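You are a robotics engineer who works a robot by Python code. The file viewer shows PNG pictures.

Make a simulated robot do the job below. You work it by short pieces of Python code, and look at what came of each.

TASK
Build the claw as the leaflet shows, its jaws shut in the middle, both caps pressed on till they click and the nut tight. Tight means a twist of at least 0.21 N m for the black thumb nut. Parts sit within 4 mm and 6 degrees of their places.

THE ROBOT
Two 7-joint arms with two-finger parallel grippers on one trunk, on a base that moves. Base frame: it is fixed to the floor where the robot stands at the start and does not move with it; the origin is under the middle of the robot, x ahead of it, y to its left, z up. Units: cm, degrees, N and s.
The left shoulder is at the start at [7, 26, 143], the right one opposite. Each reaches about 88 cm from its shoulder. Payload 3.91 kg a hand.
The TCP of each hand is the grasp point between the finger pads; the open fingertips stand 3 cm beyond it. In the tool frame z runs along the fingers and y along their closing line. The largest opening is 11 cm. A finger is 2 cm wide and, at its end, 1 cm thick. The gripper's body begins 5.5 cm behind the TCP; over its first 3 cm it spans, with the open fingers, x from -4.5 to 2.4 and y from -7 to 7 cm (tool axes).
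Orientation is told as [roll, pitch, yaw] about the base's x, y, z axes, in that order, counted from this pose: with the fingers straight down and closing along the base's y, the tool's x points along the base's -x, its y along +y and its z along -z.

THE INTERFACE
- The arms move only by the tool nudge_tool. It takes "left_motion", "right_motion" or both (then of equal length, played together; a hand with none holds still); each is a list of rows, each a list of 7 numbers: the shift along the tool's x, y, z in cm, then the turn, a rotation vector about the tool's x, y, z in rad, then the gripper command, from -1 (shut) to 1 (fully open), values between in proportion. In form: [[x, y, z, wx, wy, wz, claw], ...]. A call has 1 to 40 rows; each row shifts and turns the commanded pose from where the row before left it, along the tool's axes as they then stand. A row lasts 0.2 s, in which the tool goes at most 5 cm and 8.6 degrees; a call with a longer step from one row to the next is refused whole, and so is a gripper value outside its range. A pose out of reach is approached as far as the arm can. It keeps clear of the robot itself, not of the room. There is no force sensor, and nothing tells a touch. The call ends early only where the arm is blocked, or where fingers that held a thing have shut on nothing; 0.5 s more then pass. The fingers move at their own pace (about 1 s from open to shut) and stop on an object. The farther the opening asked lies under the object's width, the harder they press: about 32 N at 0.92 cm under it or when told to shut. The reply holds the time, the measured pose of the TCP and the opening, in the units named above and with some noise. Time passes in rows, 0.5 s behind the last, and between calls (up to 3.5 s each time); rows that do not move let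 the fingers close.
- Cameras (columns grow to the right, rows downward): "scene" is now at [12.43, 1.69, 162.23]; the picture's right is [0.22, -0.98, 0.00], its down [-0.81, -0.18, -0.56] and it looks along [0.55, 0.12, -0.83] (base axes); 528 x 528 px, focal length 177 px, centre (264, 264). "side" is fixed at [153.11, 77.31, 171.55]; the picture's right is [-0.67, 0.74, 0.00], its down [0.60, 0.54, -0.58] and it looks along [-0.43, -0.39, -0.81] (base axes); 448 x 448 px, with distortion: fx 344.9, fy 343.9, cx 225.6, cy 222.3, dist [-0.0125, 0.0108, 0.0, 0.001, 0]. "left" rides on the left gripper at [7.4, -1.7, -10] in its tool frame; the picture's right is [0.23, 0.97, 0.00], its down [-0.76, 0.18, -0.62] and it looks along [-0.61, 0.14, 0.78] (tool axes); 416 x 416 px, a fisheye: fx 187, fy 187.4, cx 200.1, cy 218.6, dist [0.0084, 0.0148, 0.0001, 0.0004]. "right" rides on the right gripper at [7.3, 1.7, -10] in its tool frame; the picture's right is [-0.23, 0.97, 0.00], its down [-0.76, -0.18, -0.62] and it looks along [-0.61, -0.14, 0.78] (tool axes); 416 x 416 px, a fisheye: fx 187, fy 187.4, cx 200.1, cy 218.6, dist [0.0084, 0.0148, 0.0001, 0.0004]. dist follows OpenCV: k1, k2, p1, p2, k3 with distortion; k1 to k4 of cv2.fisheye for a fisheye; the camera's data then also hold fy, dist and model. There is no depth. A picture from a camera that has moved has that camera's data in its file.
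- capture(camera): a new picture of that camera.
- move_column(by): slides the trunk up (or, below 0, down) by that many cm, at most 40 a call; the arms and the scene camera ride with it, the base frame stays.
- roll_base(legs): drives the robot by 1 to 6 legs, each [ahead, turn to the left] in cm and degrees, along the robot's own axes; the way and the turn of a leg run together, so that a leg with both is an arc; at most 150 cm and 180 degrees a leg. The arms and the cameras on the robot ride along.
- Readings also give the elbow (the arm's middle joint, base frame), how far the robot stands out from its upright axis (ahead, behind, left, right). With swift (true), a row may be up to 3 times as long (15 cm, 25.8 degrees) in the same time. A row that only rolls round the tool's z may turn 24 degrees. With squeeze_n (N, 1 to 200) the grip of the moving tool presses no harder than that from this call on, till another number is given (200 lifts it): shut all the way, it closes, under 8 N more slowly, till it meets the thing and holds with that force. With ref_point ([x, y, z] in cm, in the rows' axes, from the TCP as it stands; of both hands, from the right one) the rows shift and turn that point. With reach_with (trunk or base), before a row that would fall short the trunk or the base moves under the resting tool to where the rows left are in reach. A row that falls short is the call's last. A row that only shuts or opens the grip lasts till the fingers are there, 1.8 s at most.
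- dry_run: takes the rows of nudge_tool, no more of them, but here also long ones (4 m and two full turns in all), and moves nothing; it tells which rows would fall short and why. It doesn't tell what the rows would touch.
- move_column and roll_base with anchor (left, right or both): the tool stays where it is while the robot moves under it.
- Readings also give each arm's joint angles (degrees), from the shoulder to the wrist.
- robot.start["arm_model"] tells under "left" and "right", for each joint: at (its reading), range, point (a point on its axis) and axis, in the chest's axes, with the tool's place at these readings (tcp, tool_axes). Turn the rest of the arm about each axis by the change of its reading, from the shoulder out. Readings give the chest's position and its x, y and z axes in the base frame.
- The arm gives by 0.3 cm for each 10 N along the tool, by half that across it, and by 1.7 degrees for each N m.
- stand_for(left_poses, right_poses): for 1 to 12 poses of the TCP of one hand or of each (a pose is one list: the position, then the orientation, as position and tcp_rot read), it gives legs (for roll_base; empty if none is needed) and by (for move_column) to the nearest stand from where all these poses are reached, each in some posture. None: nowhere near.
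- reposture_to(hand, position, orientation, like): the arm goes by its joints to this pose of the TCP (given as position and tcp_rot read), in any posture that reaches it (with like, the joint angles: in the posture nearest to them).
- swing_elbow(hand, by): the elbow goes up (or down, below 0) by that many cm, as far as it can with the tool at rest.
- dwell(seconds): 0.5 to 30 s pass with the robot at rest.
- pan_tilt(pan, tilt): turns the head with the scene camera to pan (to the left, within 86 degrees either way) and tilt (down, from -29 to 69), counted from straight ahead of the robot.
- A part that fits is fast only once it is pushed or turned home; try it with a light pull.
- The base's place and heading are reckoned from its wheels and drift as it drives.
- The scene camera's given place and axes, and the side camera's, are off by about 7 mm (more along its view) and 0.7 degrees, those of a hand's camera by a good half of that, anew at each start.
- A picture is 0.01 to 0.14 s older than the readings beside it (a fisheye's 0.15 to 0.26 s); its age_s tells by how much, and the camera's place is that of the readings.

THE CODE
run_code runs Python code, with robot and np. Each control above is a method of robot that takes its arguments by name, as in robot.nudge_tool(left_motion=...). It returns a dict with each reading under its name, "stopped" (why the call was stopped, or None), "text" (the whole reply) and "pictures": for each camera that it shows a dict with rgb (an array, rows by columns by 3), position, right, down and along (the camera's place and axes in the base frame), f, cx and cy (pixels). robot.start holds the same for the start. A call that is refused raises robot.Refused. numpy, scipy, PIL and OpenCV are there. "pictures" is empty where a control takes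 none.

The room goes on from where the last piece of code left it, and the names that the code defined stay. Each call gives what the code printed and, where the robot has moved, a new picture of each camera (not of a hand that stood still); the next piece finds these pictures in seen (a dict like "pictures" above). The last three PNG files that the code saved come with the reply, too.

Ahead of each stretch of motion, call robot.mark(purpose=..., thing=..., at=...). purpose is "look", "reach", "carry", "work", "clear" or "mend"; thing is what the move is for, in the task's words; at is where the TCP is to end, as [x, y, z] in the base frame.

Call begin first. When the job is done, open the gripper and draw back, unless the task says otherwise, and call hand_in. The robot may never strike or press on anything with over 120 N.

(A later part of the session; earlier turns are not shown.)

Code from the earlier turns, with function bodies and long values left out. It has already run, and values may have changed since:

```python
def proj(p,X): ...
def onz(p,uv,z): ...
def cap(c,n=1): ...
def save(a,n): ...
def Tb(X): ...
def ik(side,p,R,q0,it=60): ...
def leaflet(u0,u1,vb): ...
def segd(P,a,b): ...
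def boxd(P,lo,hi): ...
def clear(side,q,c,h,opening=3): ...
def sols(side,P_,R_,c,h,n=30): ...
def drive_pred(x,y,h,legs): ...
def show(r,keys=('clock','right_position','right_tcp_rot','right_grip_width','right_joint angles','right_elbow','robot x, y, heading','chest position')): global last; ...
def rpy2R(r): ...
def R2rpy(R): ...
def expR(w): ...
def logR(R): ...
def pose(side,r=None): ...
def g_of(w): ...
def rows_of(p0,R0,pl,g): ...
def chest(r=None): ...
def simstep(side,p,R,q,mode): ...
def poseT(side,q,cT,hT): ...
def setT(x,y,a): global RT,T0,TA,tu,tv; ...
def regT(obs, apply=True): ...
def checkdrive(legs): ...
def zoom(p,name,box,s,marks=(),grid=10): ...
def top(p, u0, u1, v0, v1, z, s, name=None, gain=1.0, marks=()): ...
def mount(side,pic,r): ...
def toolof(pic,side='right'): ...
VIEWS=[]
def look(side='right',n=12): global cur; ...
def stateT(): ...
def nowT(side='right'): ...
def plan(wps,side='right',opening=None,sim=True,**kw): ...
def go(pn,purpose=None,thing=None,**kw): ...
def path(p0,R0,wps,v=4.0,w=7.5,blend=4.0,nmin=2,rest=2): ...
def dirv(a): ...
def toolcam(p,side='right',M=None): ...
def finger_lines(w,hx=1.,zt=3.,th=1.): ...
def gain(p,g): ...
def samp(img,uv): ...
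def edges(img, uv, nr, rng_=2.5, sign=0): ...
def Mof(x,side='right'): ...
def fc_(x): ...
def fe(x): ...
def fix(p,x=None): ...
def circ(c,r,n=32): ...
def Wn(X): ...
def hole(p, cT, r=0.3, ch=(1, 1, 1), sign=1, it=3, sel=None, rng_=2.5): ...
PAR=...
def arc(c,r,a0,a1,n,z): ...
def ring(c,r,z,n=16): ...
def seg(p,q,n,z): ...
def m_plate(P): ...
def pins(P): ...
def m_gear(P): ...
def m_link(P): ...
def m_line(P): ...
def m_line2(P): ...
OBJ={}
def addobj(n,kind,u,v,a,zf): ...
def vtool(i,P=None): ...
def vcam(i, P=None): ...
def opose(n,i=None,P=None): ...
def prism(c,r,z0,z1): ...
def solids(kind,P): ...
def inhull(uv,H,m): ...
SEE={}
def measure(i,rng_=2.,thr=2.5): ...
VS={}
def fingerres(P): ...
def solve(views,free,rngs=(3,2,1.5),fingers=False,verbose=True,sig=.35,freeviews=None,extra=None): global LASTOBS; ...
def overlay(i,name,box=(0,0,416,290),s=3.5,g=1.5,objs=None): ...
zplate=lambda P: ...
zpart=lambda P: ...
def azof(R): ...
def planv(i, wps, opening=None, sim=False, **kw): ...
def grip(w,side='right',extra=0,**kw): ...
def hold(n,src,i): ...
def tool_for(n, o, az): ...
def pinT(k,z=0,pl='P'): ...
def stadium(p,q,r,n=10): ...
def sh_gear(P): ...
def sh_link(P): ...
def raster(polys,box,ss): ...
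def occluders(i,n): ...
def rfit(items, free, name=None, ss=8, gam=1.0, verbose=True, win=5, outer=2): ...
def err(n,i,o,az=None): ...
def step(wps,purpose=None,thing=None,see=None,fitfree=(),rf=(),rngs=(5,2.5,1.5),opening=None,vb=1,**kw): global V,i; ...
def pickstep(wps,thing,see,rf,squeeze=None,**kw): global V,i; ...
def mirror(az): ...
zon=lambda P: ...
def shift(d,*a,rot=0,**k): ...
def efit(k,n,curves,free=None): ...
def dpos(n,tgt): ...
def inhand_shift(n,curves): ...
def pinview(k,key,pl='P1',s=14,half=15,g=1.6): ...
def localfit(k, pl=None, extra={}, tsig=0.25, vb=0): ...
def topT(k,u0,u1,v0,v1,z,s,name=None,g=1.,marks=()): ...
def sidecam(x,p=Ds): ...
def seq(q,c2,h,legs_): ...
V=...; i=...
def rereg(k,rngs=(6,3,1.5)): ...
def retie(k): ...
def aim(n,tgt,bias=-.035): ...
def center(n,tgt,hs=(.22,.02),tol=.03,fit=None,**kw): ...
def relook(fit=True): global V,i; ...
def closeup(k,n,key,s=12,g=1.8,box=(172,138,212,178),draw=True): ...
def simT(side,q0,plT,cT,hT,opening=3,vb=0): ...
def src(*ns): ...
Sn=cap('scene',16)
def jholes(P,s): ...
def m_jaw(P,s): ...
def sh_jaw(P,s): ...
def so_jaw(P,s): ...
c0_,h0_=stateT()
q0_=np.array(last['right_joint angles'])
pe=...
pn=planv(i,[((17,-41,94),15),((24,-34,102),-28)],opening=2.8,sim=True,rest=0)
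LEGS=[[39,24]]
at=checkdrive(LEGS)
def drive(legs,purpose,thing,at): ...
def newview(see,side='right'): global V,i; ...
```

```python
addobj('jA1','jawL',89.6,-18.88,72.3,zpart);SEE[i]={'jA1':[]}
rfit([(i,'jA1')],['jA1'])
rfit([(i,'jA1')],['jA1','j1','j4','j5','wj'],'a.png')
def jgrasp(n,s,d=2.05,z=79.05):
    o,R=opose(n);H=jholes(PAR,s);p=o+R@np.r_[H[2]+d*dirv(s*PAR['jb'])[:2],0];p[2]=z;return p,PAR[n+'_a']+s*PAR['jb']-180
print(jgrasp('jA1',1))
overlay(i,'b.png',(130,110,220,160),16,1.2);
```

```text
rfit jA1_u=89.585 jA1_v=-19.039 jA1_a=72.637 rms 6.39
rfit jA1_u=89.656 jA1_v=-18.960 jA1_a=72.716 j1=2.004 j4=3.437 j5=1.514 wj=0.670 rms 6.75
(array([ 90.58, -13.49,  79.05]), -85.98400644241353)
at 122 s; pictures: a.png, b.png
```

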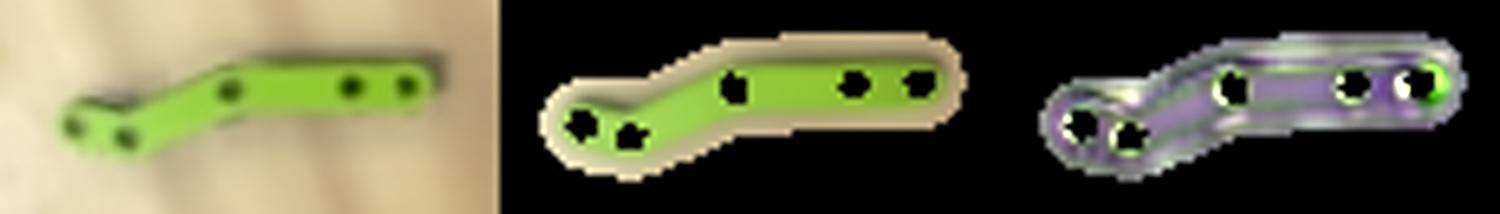

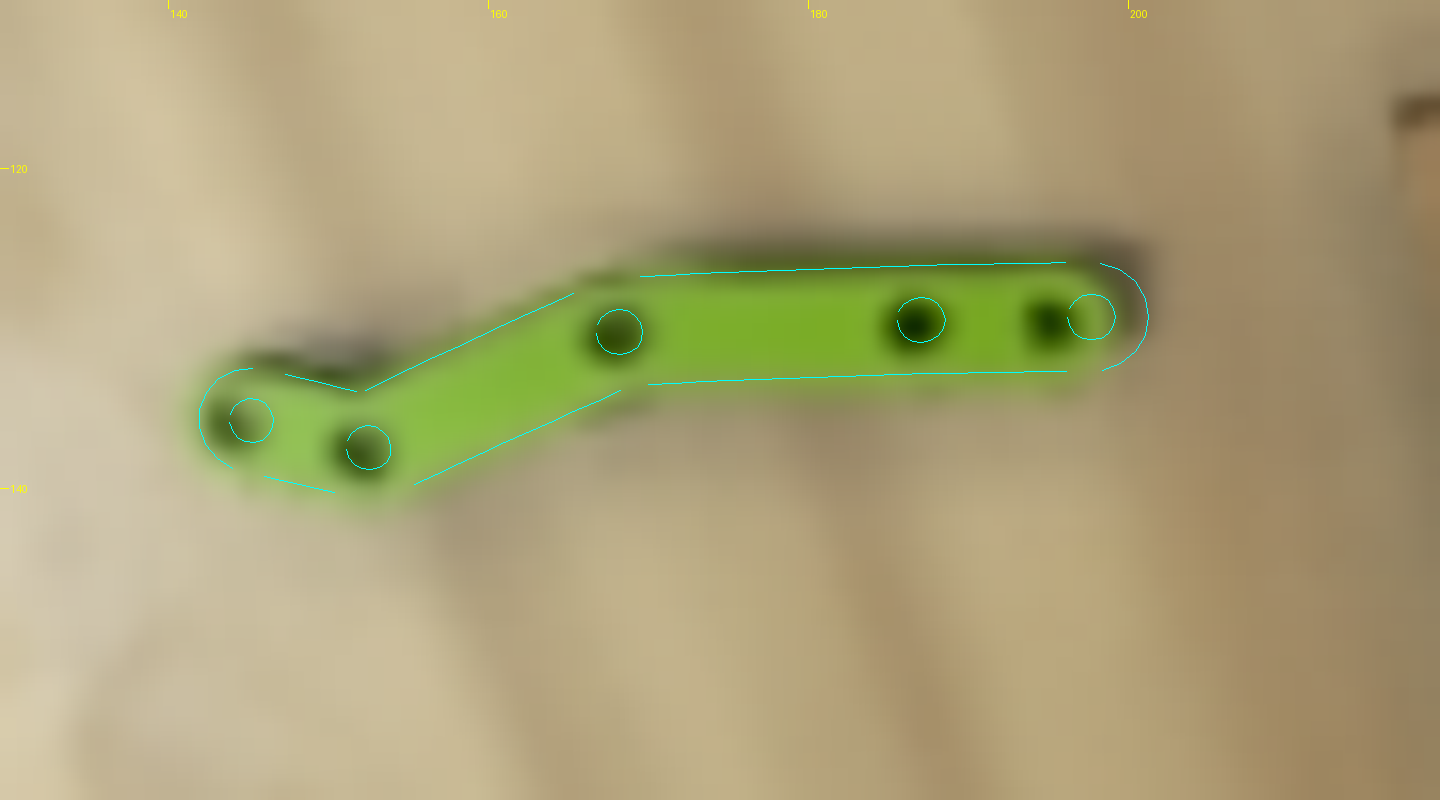

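```python
PAR.update(j1=1.55,j3=3.59,j4=3.48,jb=21.3,j5=1.65,jc=18.,wj=.72)
addobj('jA1','jawL',89.6,-18.9,72.5,zpart)
HJ=['h1','h2','h3','h4','h5']
efit(i,'jA1',HJ,['jA1','j1','j3','j4','jb','j5','jc'])
p_,a_=jgrasp('jA1',1,2.0);print(p_,a_)
step([(p_+[0,0,7],a_),(p_+[0,0,2.6],a_)],'reach','green jaw (left)',see={'jA1':[]},sim=True,rest=3)
efit(i,'jA1',HJ[:4]);overlay(i,'a.png',(130,80,270,240),7,1.1);
```

```text
jA1_u=89.627(0.024) jA1_v=-18.853(0.032) jA1_a=72.273(0.392) j1=1.598(0.054) j3=3.528(0.042) j4=3.471(0.037) jb=20.913(0.700) j5=1.541(0.037) jc=17.601(0.879)
v 45 [0 0 0 0 0 0]  jA1.h1:16,0.54/0.08 jA1.h2:16,0.46/0.09 jA1.h3:16,-0.01/0.19 jA1.h4:16,0.01/0.16 jA1.h5:16,0.21/0.11
rms 0.26
[ 90.59 -13.5   79.05] -86.81441982182042
 sim 17 [ 21.  86. -73. 106. -40. -16.  26.] el [ 80. -24. 126.] {'claw': 32.3, 'gear': 21.2, 'turn': 17.5, 'wall': 25.5} lim 24 
clock 125.6 
right_position [120.41, 58.39, 81.39] ('T', array([ 90.47, -13.6 ,  81.39]))
right_grip_width 2.79 
right_joint angles [19.6, 86.1, -71.8, 106.1, -39.8, -16.1, 25.3] 
right_elbow [115.27, 44.25, 125.78] ('T', array([ 79.77, -24.18, 125.78]))
chest position [65.16, 84.29, 130.83] ('T', array([ 51.64,  33.46, 130.83]))
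target [ 90.59 -13.5   81.65]
view 46 tool T [ 90.58 -13.72  81.42] tilt/az [-0.24  0.03] -86.7 mount [  7.45   1.6  -10.  ]
fit-cmd [0.0, 0.0, 0.0] [ 0.  0. -0.]
jA1_u=89.823(0.007) jA1_v=-18.716(0.007) jA1_a=72.352(0.119)
v 46 [ 0.01  0.22  0.23 -0.03 -0.24 -0.12]  jA1.h1:16,-0.03/0.25 jA1.h2:16,-0.00/0.16 jA1.h3:16,0.24/0.37 jA1.h4:16,0.28/0.38
rms 0.336
at 126 s; pictures: scene, right, side, a.png
```

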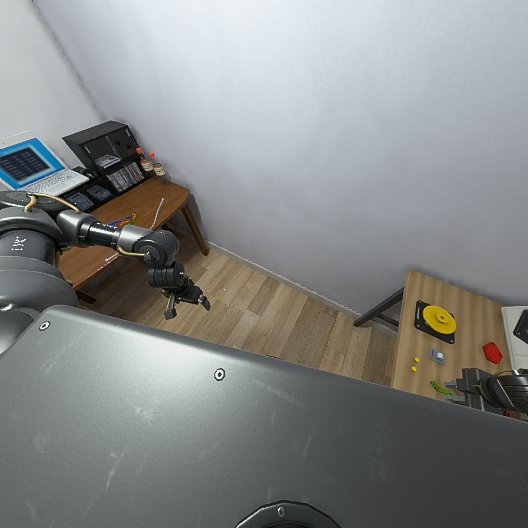

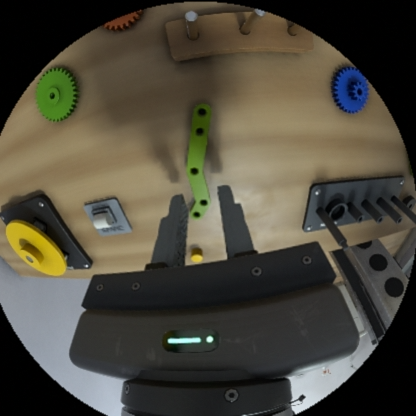

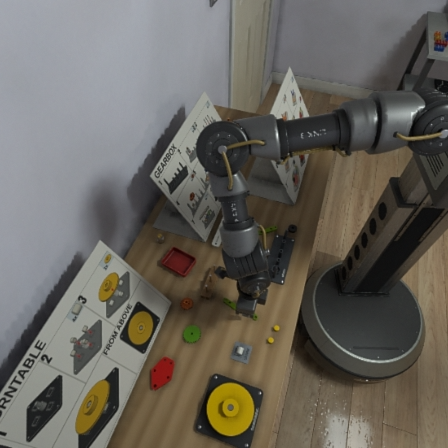

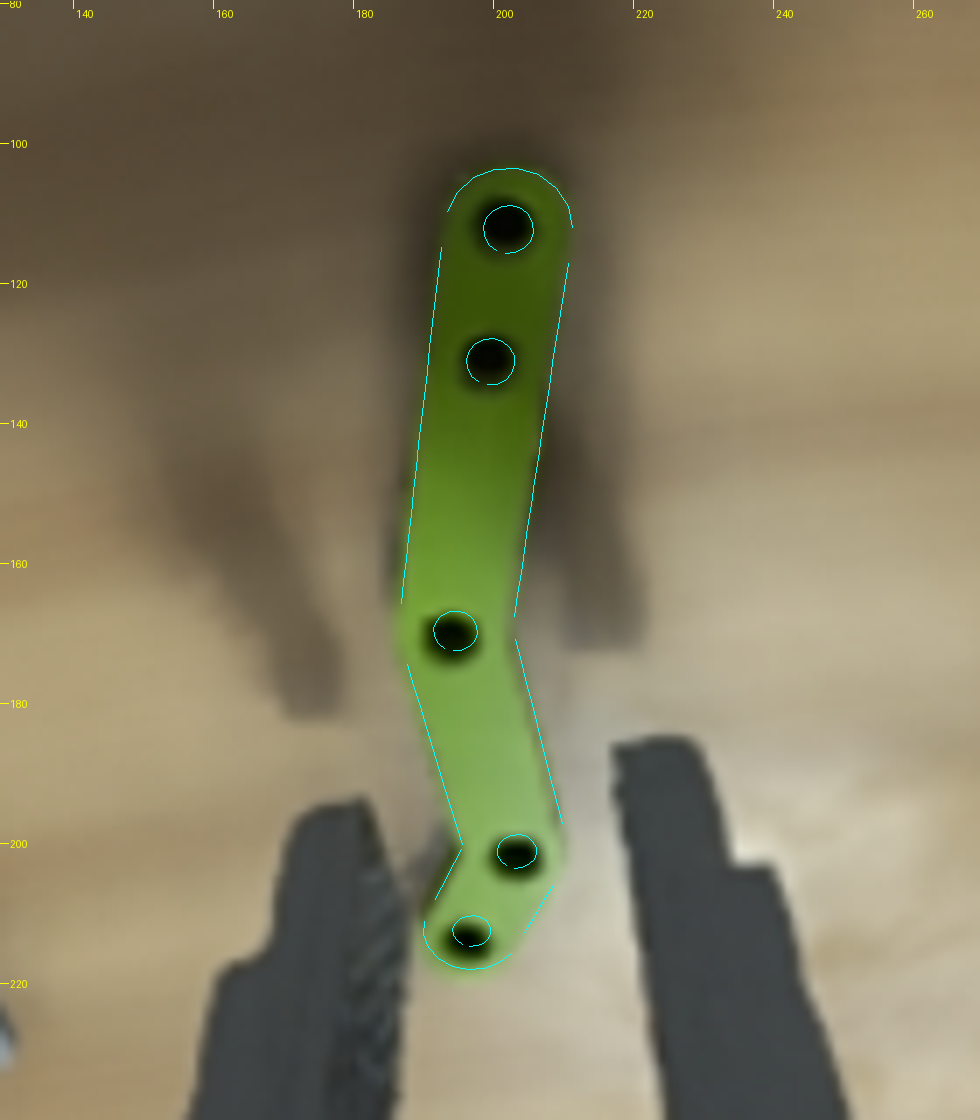

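```python
for k in range(6): PAR['v%d_%d'%(i,k)]*=.3
zs=[toolof(cap('right',1))[0][2] for _ in range(5)];print(zs)
efit(i,'jA1',HJ,['jA1','j1','j3','j4','jb','j5','jc'])
efit(i,'jA1',None,['wj'])
print(vtool(i)[0],jgrasp('jA1',1,2.0))
overlay(i,'a.png',(130,80,270,240),7,1.1);
```

```text
[np.float64(81.4180664512626), np.float64(81.4180664512626), np.float64(81.4180664512626), np.float64(81.4180664512626), np.float64(81.4180664512626)]
jA1_u=89.847(0.008) jA1_v=-18.877(0.012) jA1_a=72.392(0.187) j1=1.619(0.017) j3=3.556(0.020) j4=3.445(0.027) jb=21.525(0.474) j5=1.634(0.038) jc=17.727(0.754)
v 46 [ 0.    0.07  0.07 -0.01 -0.07 -0.04]  jA1.h1:16,-0.14/0.13 jA1.h2:16,-0.19/0.23 jA1.h3:16,0.34/0.14 jA1.h4:16,0.49/0.11 jA1.h5:16,0.65/0.10
rms 0.368
wj=0.709(0.004)
v 46 [ 0.    0.07  0.07 -0.01 -0.07 -0.04]  jA1.h1:16,-0.15/0.18 jA1.h2:16,-0.18/0.27 jA1.h3:16,0.36/0.14 jA1.h4:16,0.50/0.10 jA1.h5:16,0.66/0.11 jA1.a0:16,0.13/0.18 jA1.a1:16,0.06/0.14 jA1.b0:10,-0.17/0.20 jA1.b1:10,-0.11/0.11 jA1.c0:5,-0.49/0.17 jA1.c1:5,0.17/0.10 jA1.e:9,-0.00/0.29 jA1.f:7,0.04/0.11
rms 0.344
[ 90.58 -13.65  81.49] (array([ 90.79, -13.49,  79.05]), -86.08293645629284)
at 126 s; pictures: a.png
```

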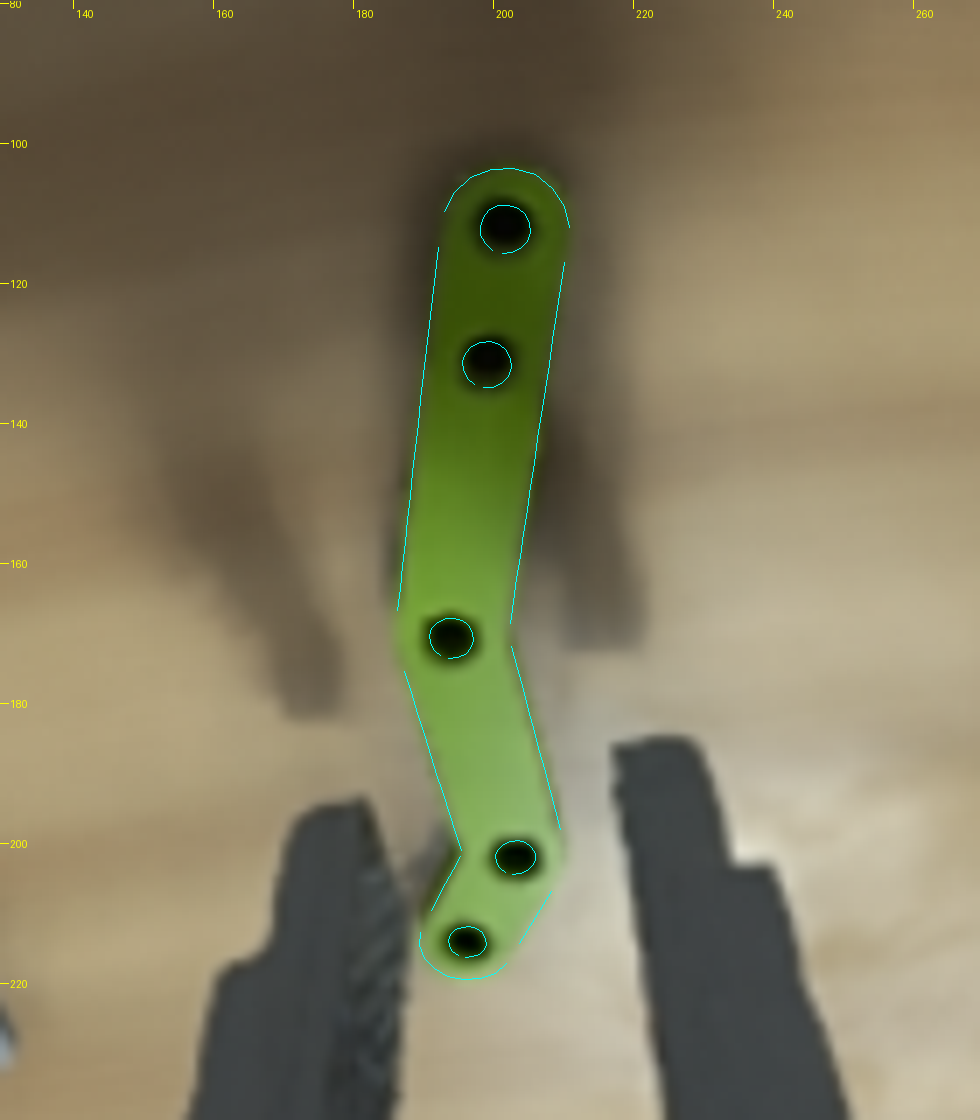

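```python
PAR.update(j1=1.61,j3=3.58,j4=3.46,jb=21.4,j5=1.62,jc=17.9,wj=.715)
p_,a_=jgrasp('jA1',1,1.9)
pickstep([(p_,a_)],'green jaw (left)',{'jA1':[]},[],v=1.5)
efit(i,'jA1',HJ[:3]+['a0','a1','e']);overlay(i,'a.png',(130,80,270,240),7,1.1);
```

```text
clock 126.6 
right_position [120.78, 58.54, 79.17] ('T', array([ 90.87, -13.63,  79.17]))
right_grip_width 2.79 
right_joint angles [18.9, 82.9, -72.2, 101.9, -38.4, -16.0, 22.9] 
right_elbow [115.41, 44.47, 124.17] ('T', array([ 80.  , -24.04, 124.17]))
chest position [65.14, 84.3, 130.83] ('T', array([ 51.62,  33.48, 130.83]))
target [ 90.8  -13.57  79.05]
clock 127.4 
right_position [120.71, 58.64, 79.29] ('T', array([ 90.85, -13.51,  79.29]))
right_grip_width 1.3 
view 47 tool T [ 91.   -13.5   79.19] tilt/az [-0.33  0.14] -86.19 mount [ 7.38  1.56 -9.84]
fit-cmd [0.196, 0.064, 0.141] [0.14 0.33 0.02]
jA1_u=89.984(0.004) jA1_v=-18.852(0.006) jA1_a=71.773(0.113)
v 47 [0 0 0 0 0 0]  jA1.h1:16,-0.31/0.16 jA1.h2:16,-0.26/0.27 jA1.h3:16,0.07/0.20 jA1.a0:16,0.10/0.13 jA1.a1:16,0.13/0.11 jA1.e:9,0.11/0.14
rms 0.259
at 127 s; pictures: scene, right, side, a.png
```

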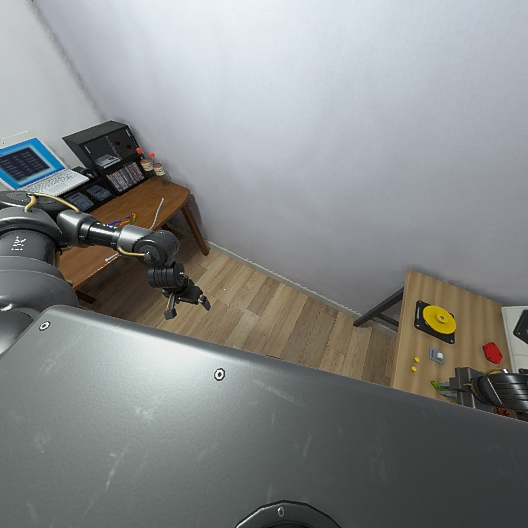

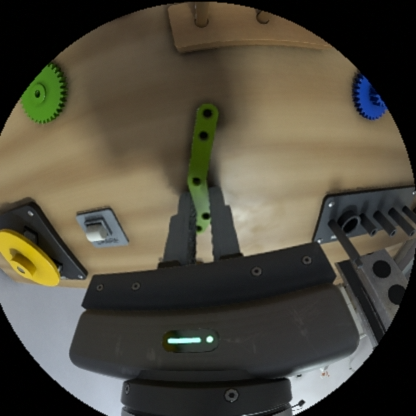

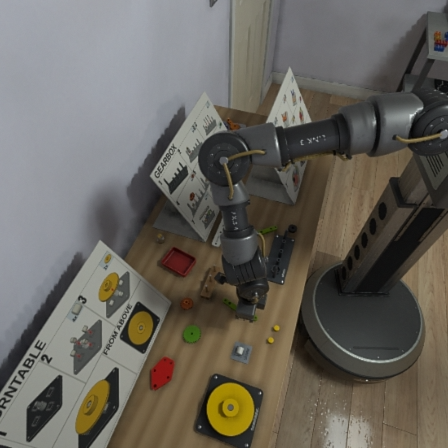

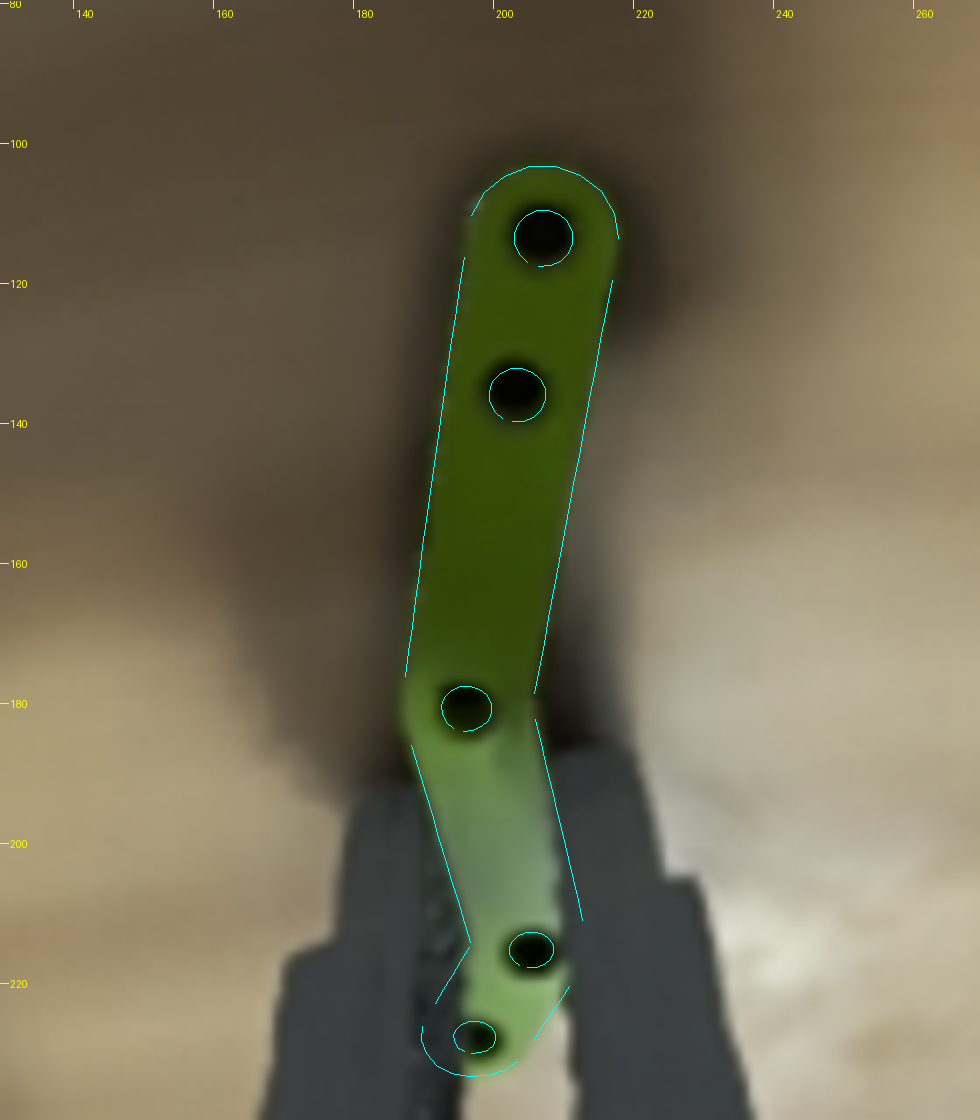

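```python
SEE[i]={'jA1':HJ[:4]+['a0','a1','e']};VS[i]=(.001,.001,.15,.15,.15,.001)
PAR['v%d_3'%i]=-.14;PAR['v%d_4'%i]=-.33
solve([i],['jA1','v%d_2'%i],rngs=(2,1.5),freeviews=[],verbose=2);print(vtool(i)[0])
hold('hJ','jA1',i);iJ=i
pe=vtool(45)[0]
pn=planv(i,[(vtool(i)[0]+[0,0,4],-88),(pe,-150)],sim=True,rest=0)
go(pn,'carry','green jaw (left)')
BACK=[[-39,-24]];at=checkdrive(BACK)
```

```text
Traceback (most recent call last):
  File "code99", line 3, in <module>
    solve([i],['jA1','v%d_2'%i],rngs=(2,1.5),freeviews=[],verbose=2);print(vtool(i)[0])
    ~~~~~^^^^^^^^^^^^^^^^^^^^^^^^^^^^^^^^^^^^^^^^^^^^^^^^^^^^^^^^^^^
  File "code27", line 86, in solve
    pr=[(j,*PRI.get(n,(PAR[n],5. if n.endswith('_a') else 1.))) for j,n in enumerate(names)];pm=np.array([p[1] for p in pr]);psd=np.array([p[2] for p in pr])
                       ~~~^^^
KeyError: 'v47_2'
at 127 s; pictures: none, as the robot has not moved
```

```python
PAR['v%d_2'%i]=-.08
solve([i],['jA1','v%d_2'%i],rngs=(2,1.5),freeviews=[],verbose=2);print(vtool(i)[0])
hold('hJ','jA1',i);iJ=i
pe=vtool(45)[0]
pn=planv(i,[(vtool(i)[0]+[0,0,4],-88),(pe,-150)],sim=True,rest=0)
go(pn,'carry','green jaw (left)')
BACK=[[-39,-24]];at=checkdrive(BACK)
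```

```text
jA1_u=90.004(0.004) jA1_v=-18.862(0.008) jA1_a=71.932(0.105)
v 47 [ 0.    0.   -0.03 -0.14 -0.33  0.  ]  jA1.h1:16,-0.30/0.19 jA1.h2:16,-0.32/0.32 jA1.h3:16,0.08/0.22 jA1.h4:12,0.47/0.27 jA1.a0:16,0.10/0.18 jA1.a1:16,0.26/0.18 jA1.e:9,0.14/0.20
rms 0.35
[ 91.   -13.5   79.16]
held [ 5.28 -1.35 -2.6 ] 158.12449003882156 [ 0.  0. -0.]
 sim 11 [ 27. 118. -68. 120. -46.   4.  87.] el [ 71. -24. 145.] {'claw': 30.1, 'gear': 21.2, 'turn': 17.2, 'wall': 25.5} lim 24 
clock 129.9 
right_position [120.87, 50.37, 102.12] ('T', array([ 87.46, -21.05, 102.12]))
right_grip_width 1.3 
right_joint angles [28.4, 117.7, -69.0, 120.5, -46.4, 3.9, 86.9] 
right_elbow [106.66, 40.01, 144.65] ('T', array([ 70.18, -24.33, 144.65]))
chest position [65.03, 84.3, 130.72] ('T', array([ 51.52,  33.53, 130.72]))
target [ 87.67 -21.1  102.01]
[42.07 31.16 11.05] leg 53.2 colv 17.3 R [ 72.  -26.9 102. ] {'claw': 15.9, 'gear': 15.0, 'turn': 26.5, 'wall': 22.7} L [65. 70. 90.] 75.0
[32.42 29.79  5.05] leg 45.6 colv 18.0 R [ 56.1 -31.1 102. ] {'claw': 7.1, 'gear': 11.4, 'turn': 37.7, 'wall': 20.1} L [59. 66. 90.] 69.9
[22.68 29.45 -0.95] leg 39.9 colv 19.6 R [ 39.9 -33.6 102. ] {'claw': 6.2, 'gear': 9.3, 'turn': 52.7, 'wall': 17.7} L [53. 63. 90.] 65.9
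[12.96 30.12 -6.95] leg 36.9 colv 21.4 R [ 23.5 -34.4 102. ] {'claw': 6.8, 'gear': 10.3, 'turn': 68.3, 'wall': 17.0} L [47. 60. 90.] 63.0
at 130 s; pictures: scene, right, side
```

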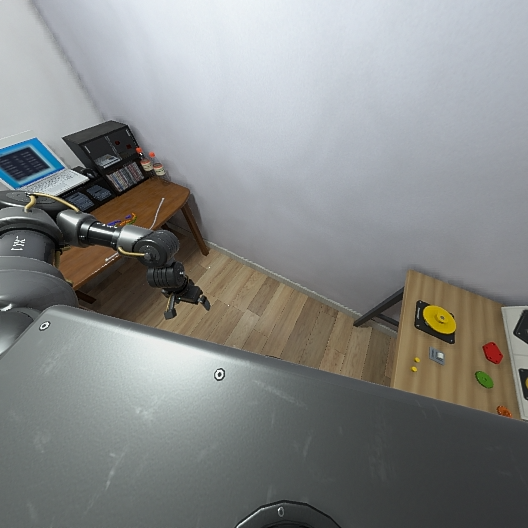

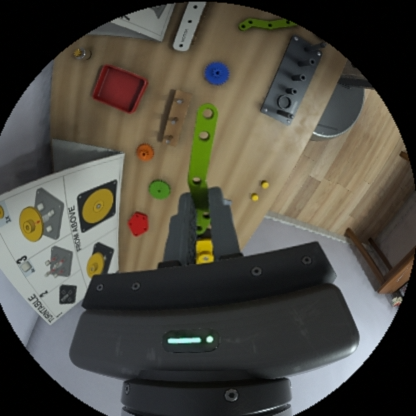

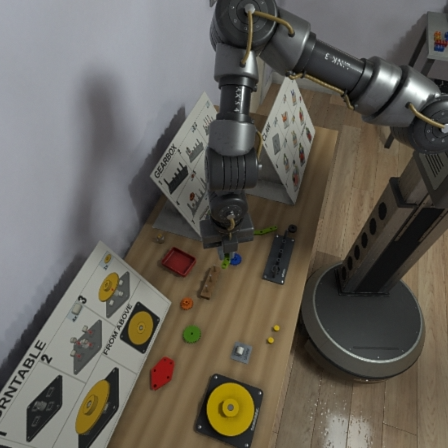

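```python
newview({'hJ':[]});iFarJ=i
drive(BACK,'carry','green jaw (left)',at)
NOOK={'P1':None,'gL':['h2','s0','s1'],'gR':['h2','s0','s1'],'lR':[],'lL':[],'st':None,'tb':None,'gs':None}
newview({**NOOK,'hJ':[]})
overlay(i,'a.png',(60,40,300,240),5.5,1.5);
```

```text
view 48 tool T [ 87.57 -21.1  102.  ] tilt/az [ 0.11 -0.01] -150.07 mount [ 7.25  1.63 -9.86]
clock 132.8 
right_position [68.44, 10.59, 102.03] ('T', array([ 23.04, -34.55, 102.03]))
right_grip_width 1.3 
robot x, y, heading [31.52, 64.53, 18.6] 
chest position [31.34, 64.47, 130.82] ('T', array([ 12.59,  30.03, 130.82]))
(array([ 12.59,  30.03, 130.82]), np.float64(-6.920120251839322))
view 49 tool T [ 23.23 -34.42 102.1 ] tilt/az [ 0.21 -0.  ] -173.79 mount [  7.18   1.8  -10.  ]
at 133 s; pictures: scene, right, left, side, a.png
```

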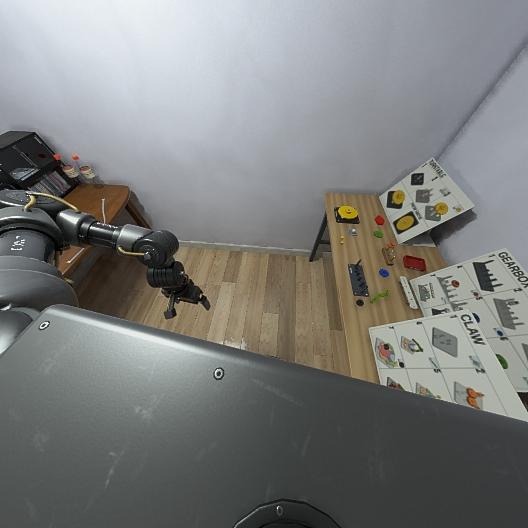

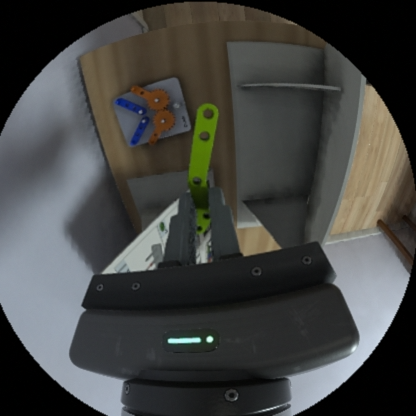

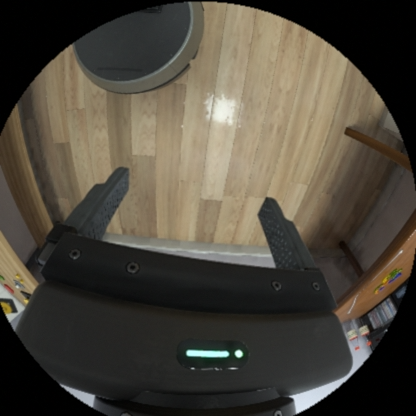

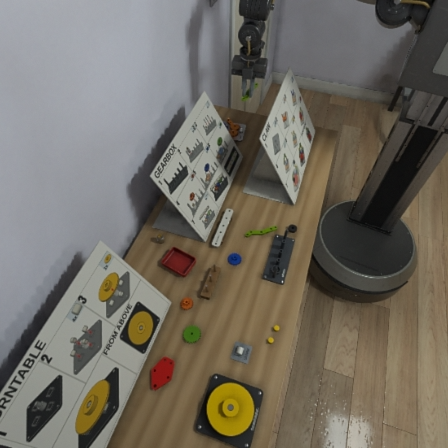

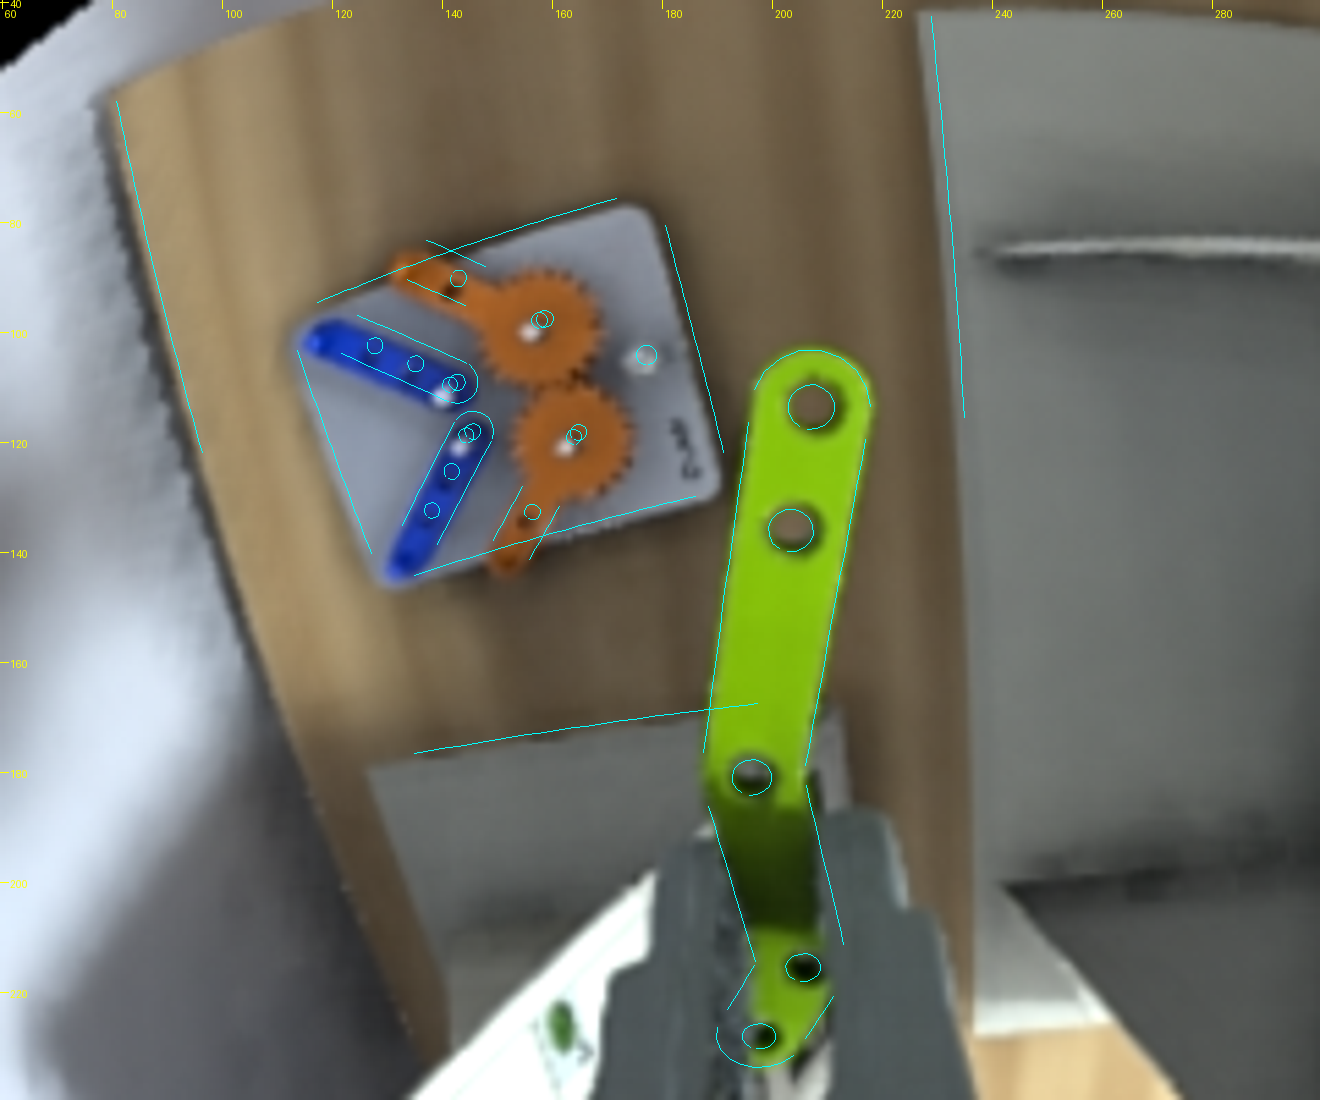

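```python
rereg(i)
sv=dict(PAR);efit(i,'hJ',['h1','h2','h3','h4','a0','a1','e'],['hJ']);print([sv[k] for k in('hJ_u','hJ_v','hJ_a')])
def peg(n,top=False):
    o,R=opose(n);return o+R@[PAR['La'],0,(PAR['hgp'] if OBJ[n][0]=='gear' else PAR['hlp']) if top else 0]
def jtarget(g,l):
    a,b=peg(g),peg(l);d=b-a;az=np.degrees(np.arctan2(d[1],d[0]));print('peg dist',np.linalg.norm(d).round(3),'az',round(az,2));return b-PAR['j3']*dirv(az)+[0,0,PAR['tg']],az
o_,az_=jtarget('gL','lL');p_,R_=tool_for('hJ',o_,az_);print(o_,p_,azof(R_))
pre=p_+[0,0,1.45+.6]+1.7*R_[:,1]
pn=planv(i,[((18.5,-42,93),160),(pre+[.3,.5,3],R_),(pre,R_)],sim=True)
```

```text
v 49 [-0.14  0.27  0.12  0.03  0.28 -0.47] 
rms 0.25
T [32.82 31.94] 25.353257235925867 -> [32.9  31.47] 25.81931339050817
hJ_u=5.307(0.006) hJ_v=-1.376(0.005) hJ_a=158.206(0.107)
v 49 [-0.14  0.27  0.12  0.03  0.28 -0.47]  hJ.h1:16,-0.57/0.15 hJ.h2:16,-0.58/0.15 hJ.h3:16,-0.33/0.34 hJ.h4:11,0.01/0.28 hJ.a0:16,0.03/0.11 hJ.a1:16,0.23/0.16 hJ.e:9,0.27/0.10
rms 0.389
[5.2797018473057316, -1.3502973832333356, 158.12449003882156]
peg dist 3.65 az -66.1
[ 11.72 -44.6   78.19] [ 14.55 -49.29  80.78] 135.69389395314158
 sim 12 [  30.   92. -104.   72.  -18.   19.  120.] el [ 12. -34. 129.] {'claw': 6.7, 'gear': 7.3, 'turn': 69.1, 'wall': 3.6} lim 26
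at 133 s; pictures: none, as the robot has not moved
```

```python
step([((18.5,-42,93),160),(pre+[.3,.5,3],R_),(pre,R_)],'carry','green jaw (left)',rest=4)
overlay(i,'a.png',(120,60,320,240),7,1.6);zoom(gain(vcam(i),1.6),'b.png',(140,100,240,210),12);
```

```text
clock 135.6 
right_position [67.87, -4.96, 82.68] ('T', array([ 15.61, -48.02,  82.68]))
right_grip_width 1.3 
right_joint angles [28.9, 92.0, -103.0, 71.6, -16.5, 19.2, 121.0] 
right_elbow [58.38, 6.11, 128.74] ('T', array([ 11.89, -33.92, 128.74]))
chest position [31.6, 64.56, 130.84] ('T', array([ 13.24,  30.36, 130.84]))
target [ 15.74 -48.08  82.83]
view 50 tool T [ 15.81 -48.05  82.67] tilt/az [ 0.37 -0.28] 135.5 mount [ 7.21  1.83 -9.93]

v 50 [-0.29 -0.08 -0.02  0.    0.42  0.24] 
rms 0.369
fit-cmd [-0.224, -0.055, -0.187] [-0.28  0.05  0.05]
at 136 s; pictures: scene, right, side, a.png, b.png
```

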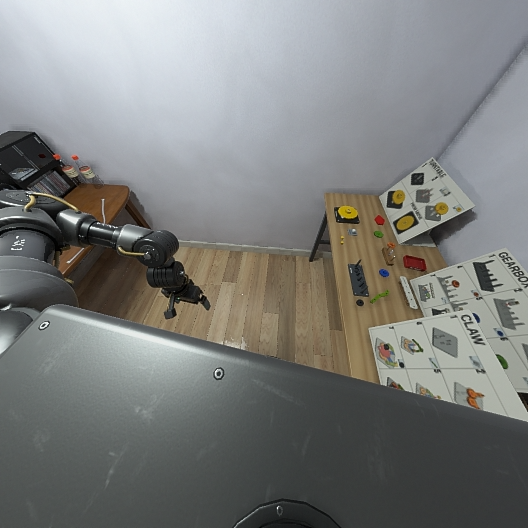

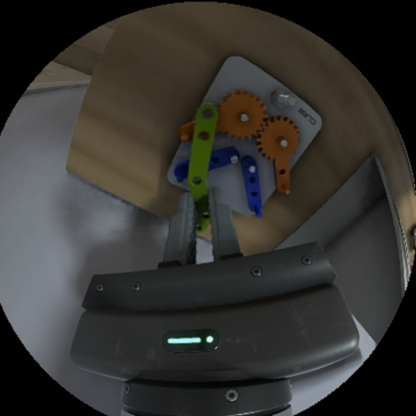

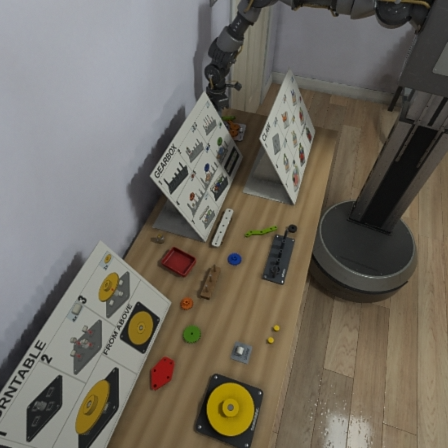

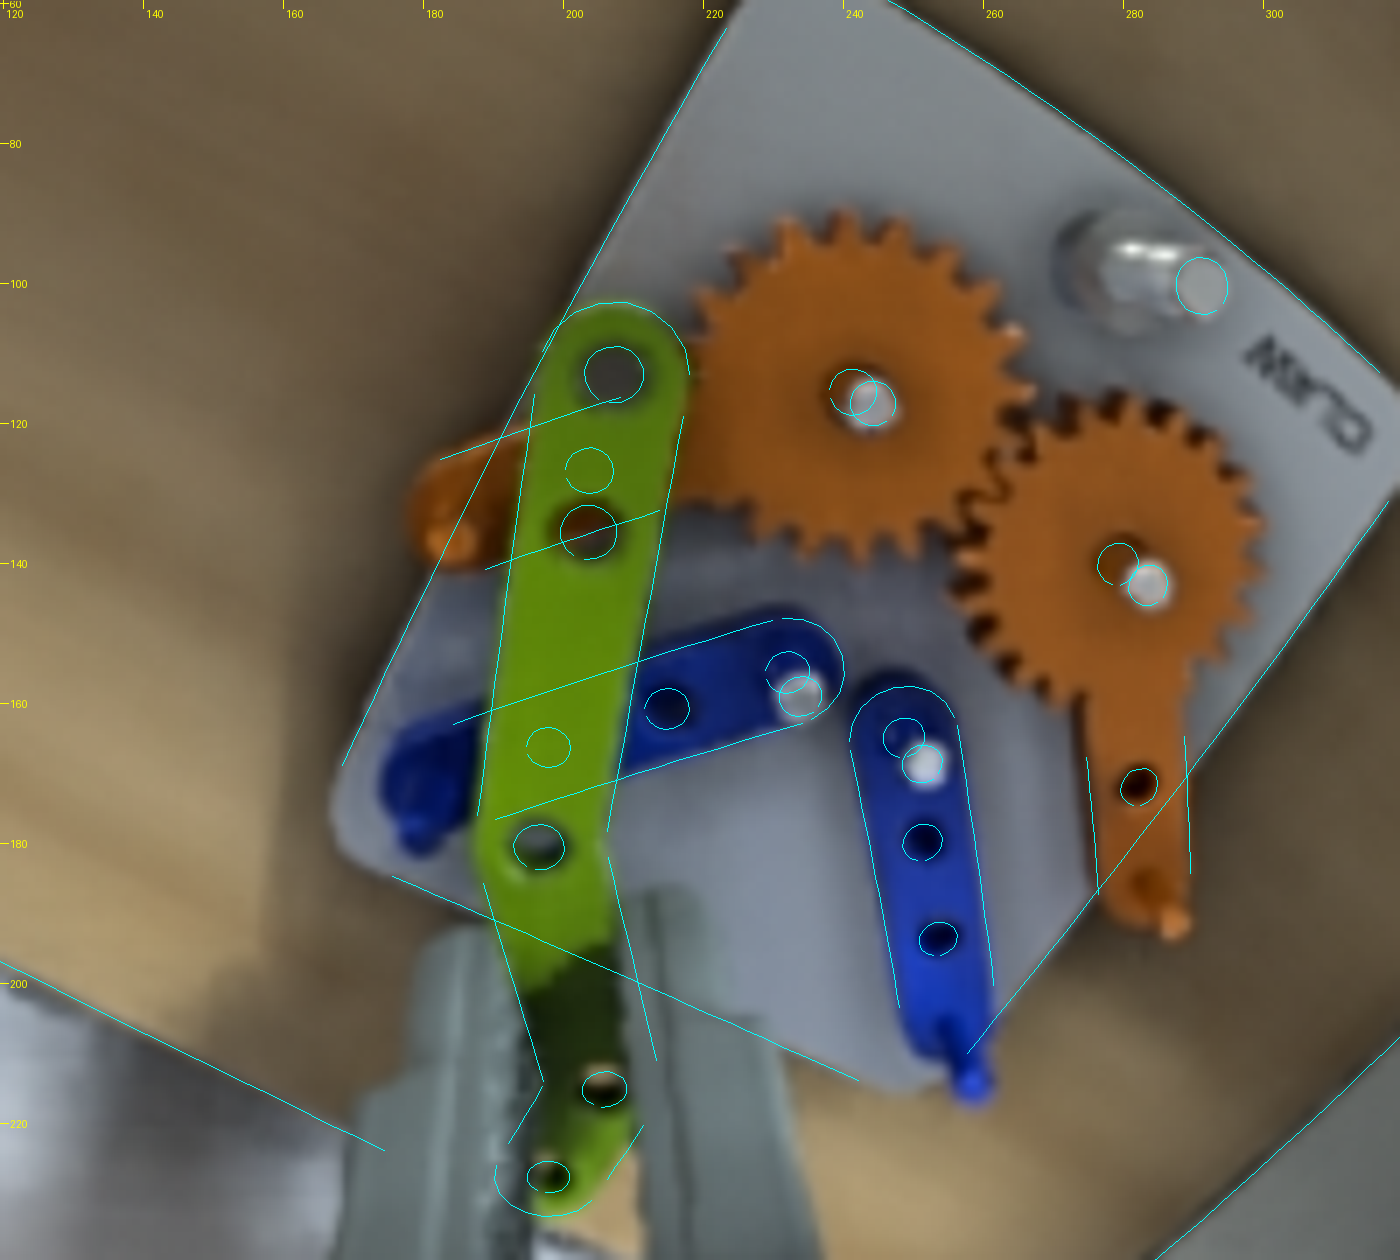

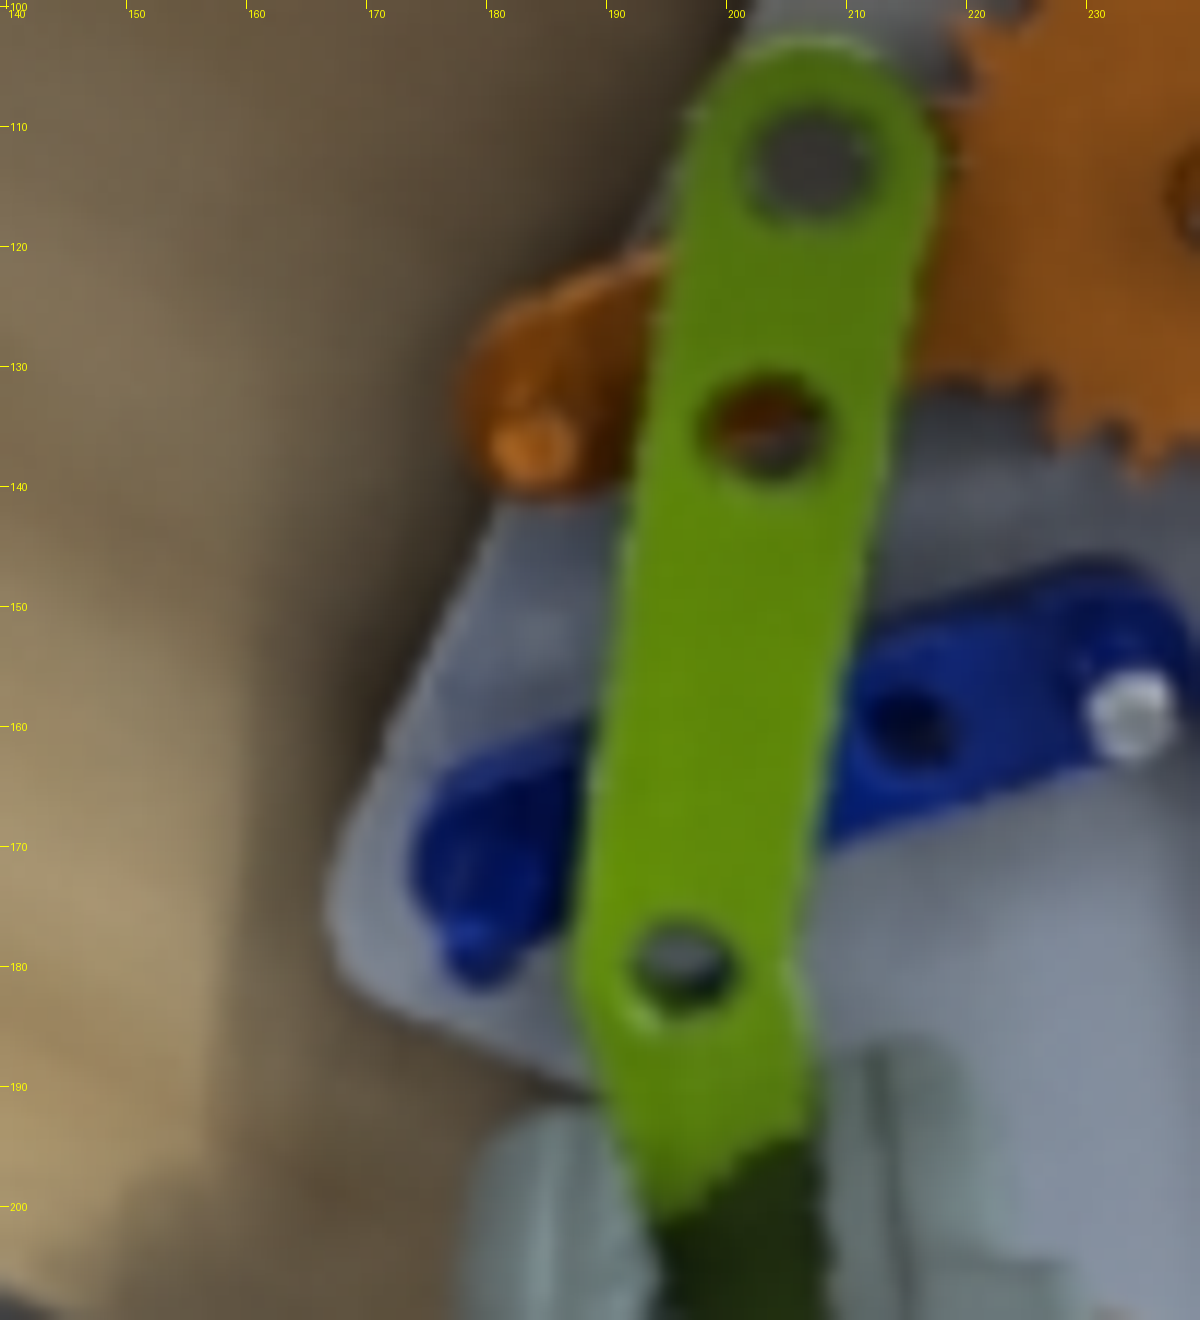

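```python
localfit(i,extra={'gR':['h2']},vb=2);retie(i)
def pegview(k,n,s=14,half=12,g=1.9):
    c=vcam(k);o=peg(n);t=peg(n,True);m=proj(c,(o+t)/2);b=(int(m[0])-half,int(m[1])-half,int(m[0])+half,int(m[1])+half)
    mk=[proj(c,arc(t,.3,0,360,25,t[2])[0]),proj(c,arc(o,.72,PAR[n+'_a']-90,PAR[n+'_a']+90,25,o[2])[0])]
    return zoom(gain(c,g),None,b,s,mk,5)
save(np.vstack([np.hstack([pegview(k,n) for n in('gL','lL','lR','gR')]) for k in(44,49,i)]),'a.png')
```

```text
v 50 [-0.34 -0.09 -0.05  0.09  0.06  0.17]  P1.e0:18,-0.17/0.10 P1.e1:24,0.15/0.16 P1.e2:19,-0.18/0.17 P1.e3:8,0.10/0.15 P1.GR:16,-0.42/0.28 P1.GL:16,-0.30/0.32 P1.LR:16,-0.23/0.54 P1.LL:16,-0.64/0.19 P1.S:16,0.16/0.31 gR.h2:16,0.33/0.35
rms 0.401
at 136 s; pictures: a.png
```

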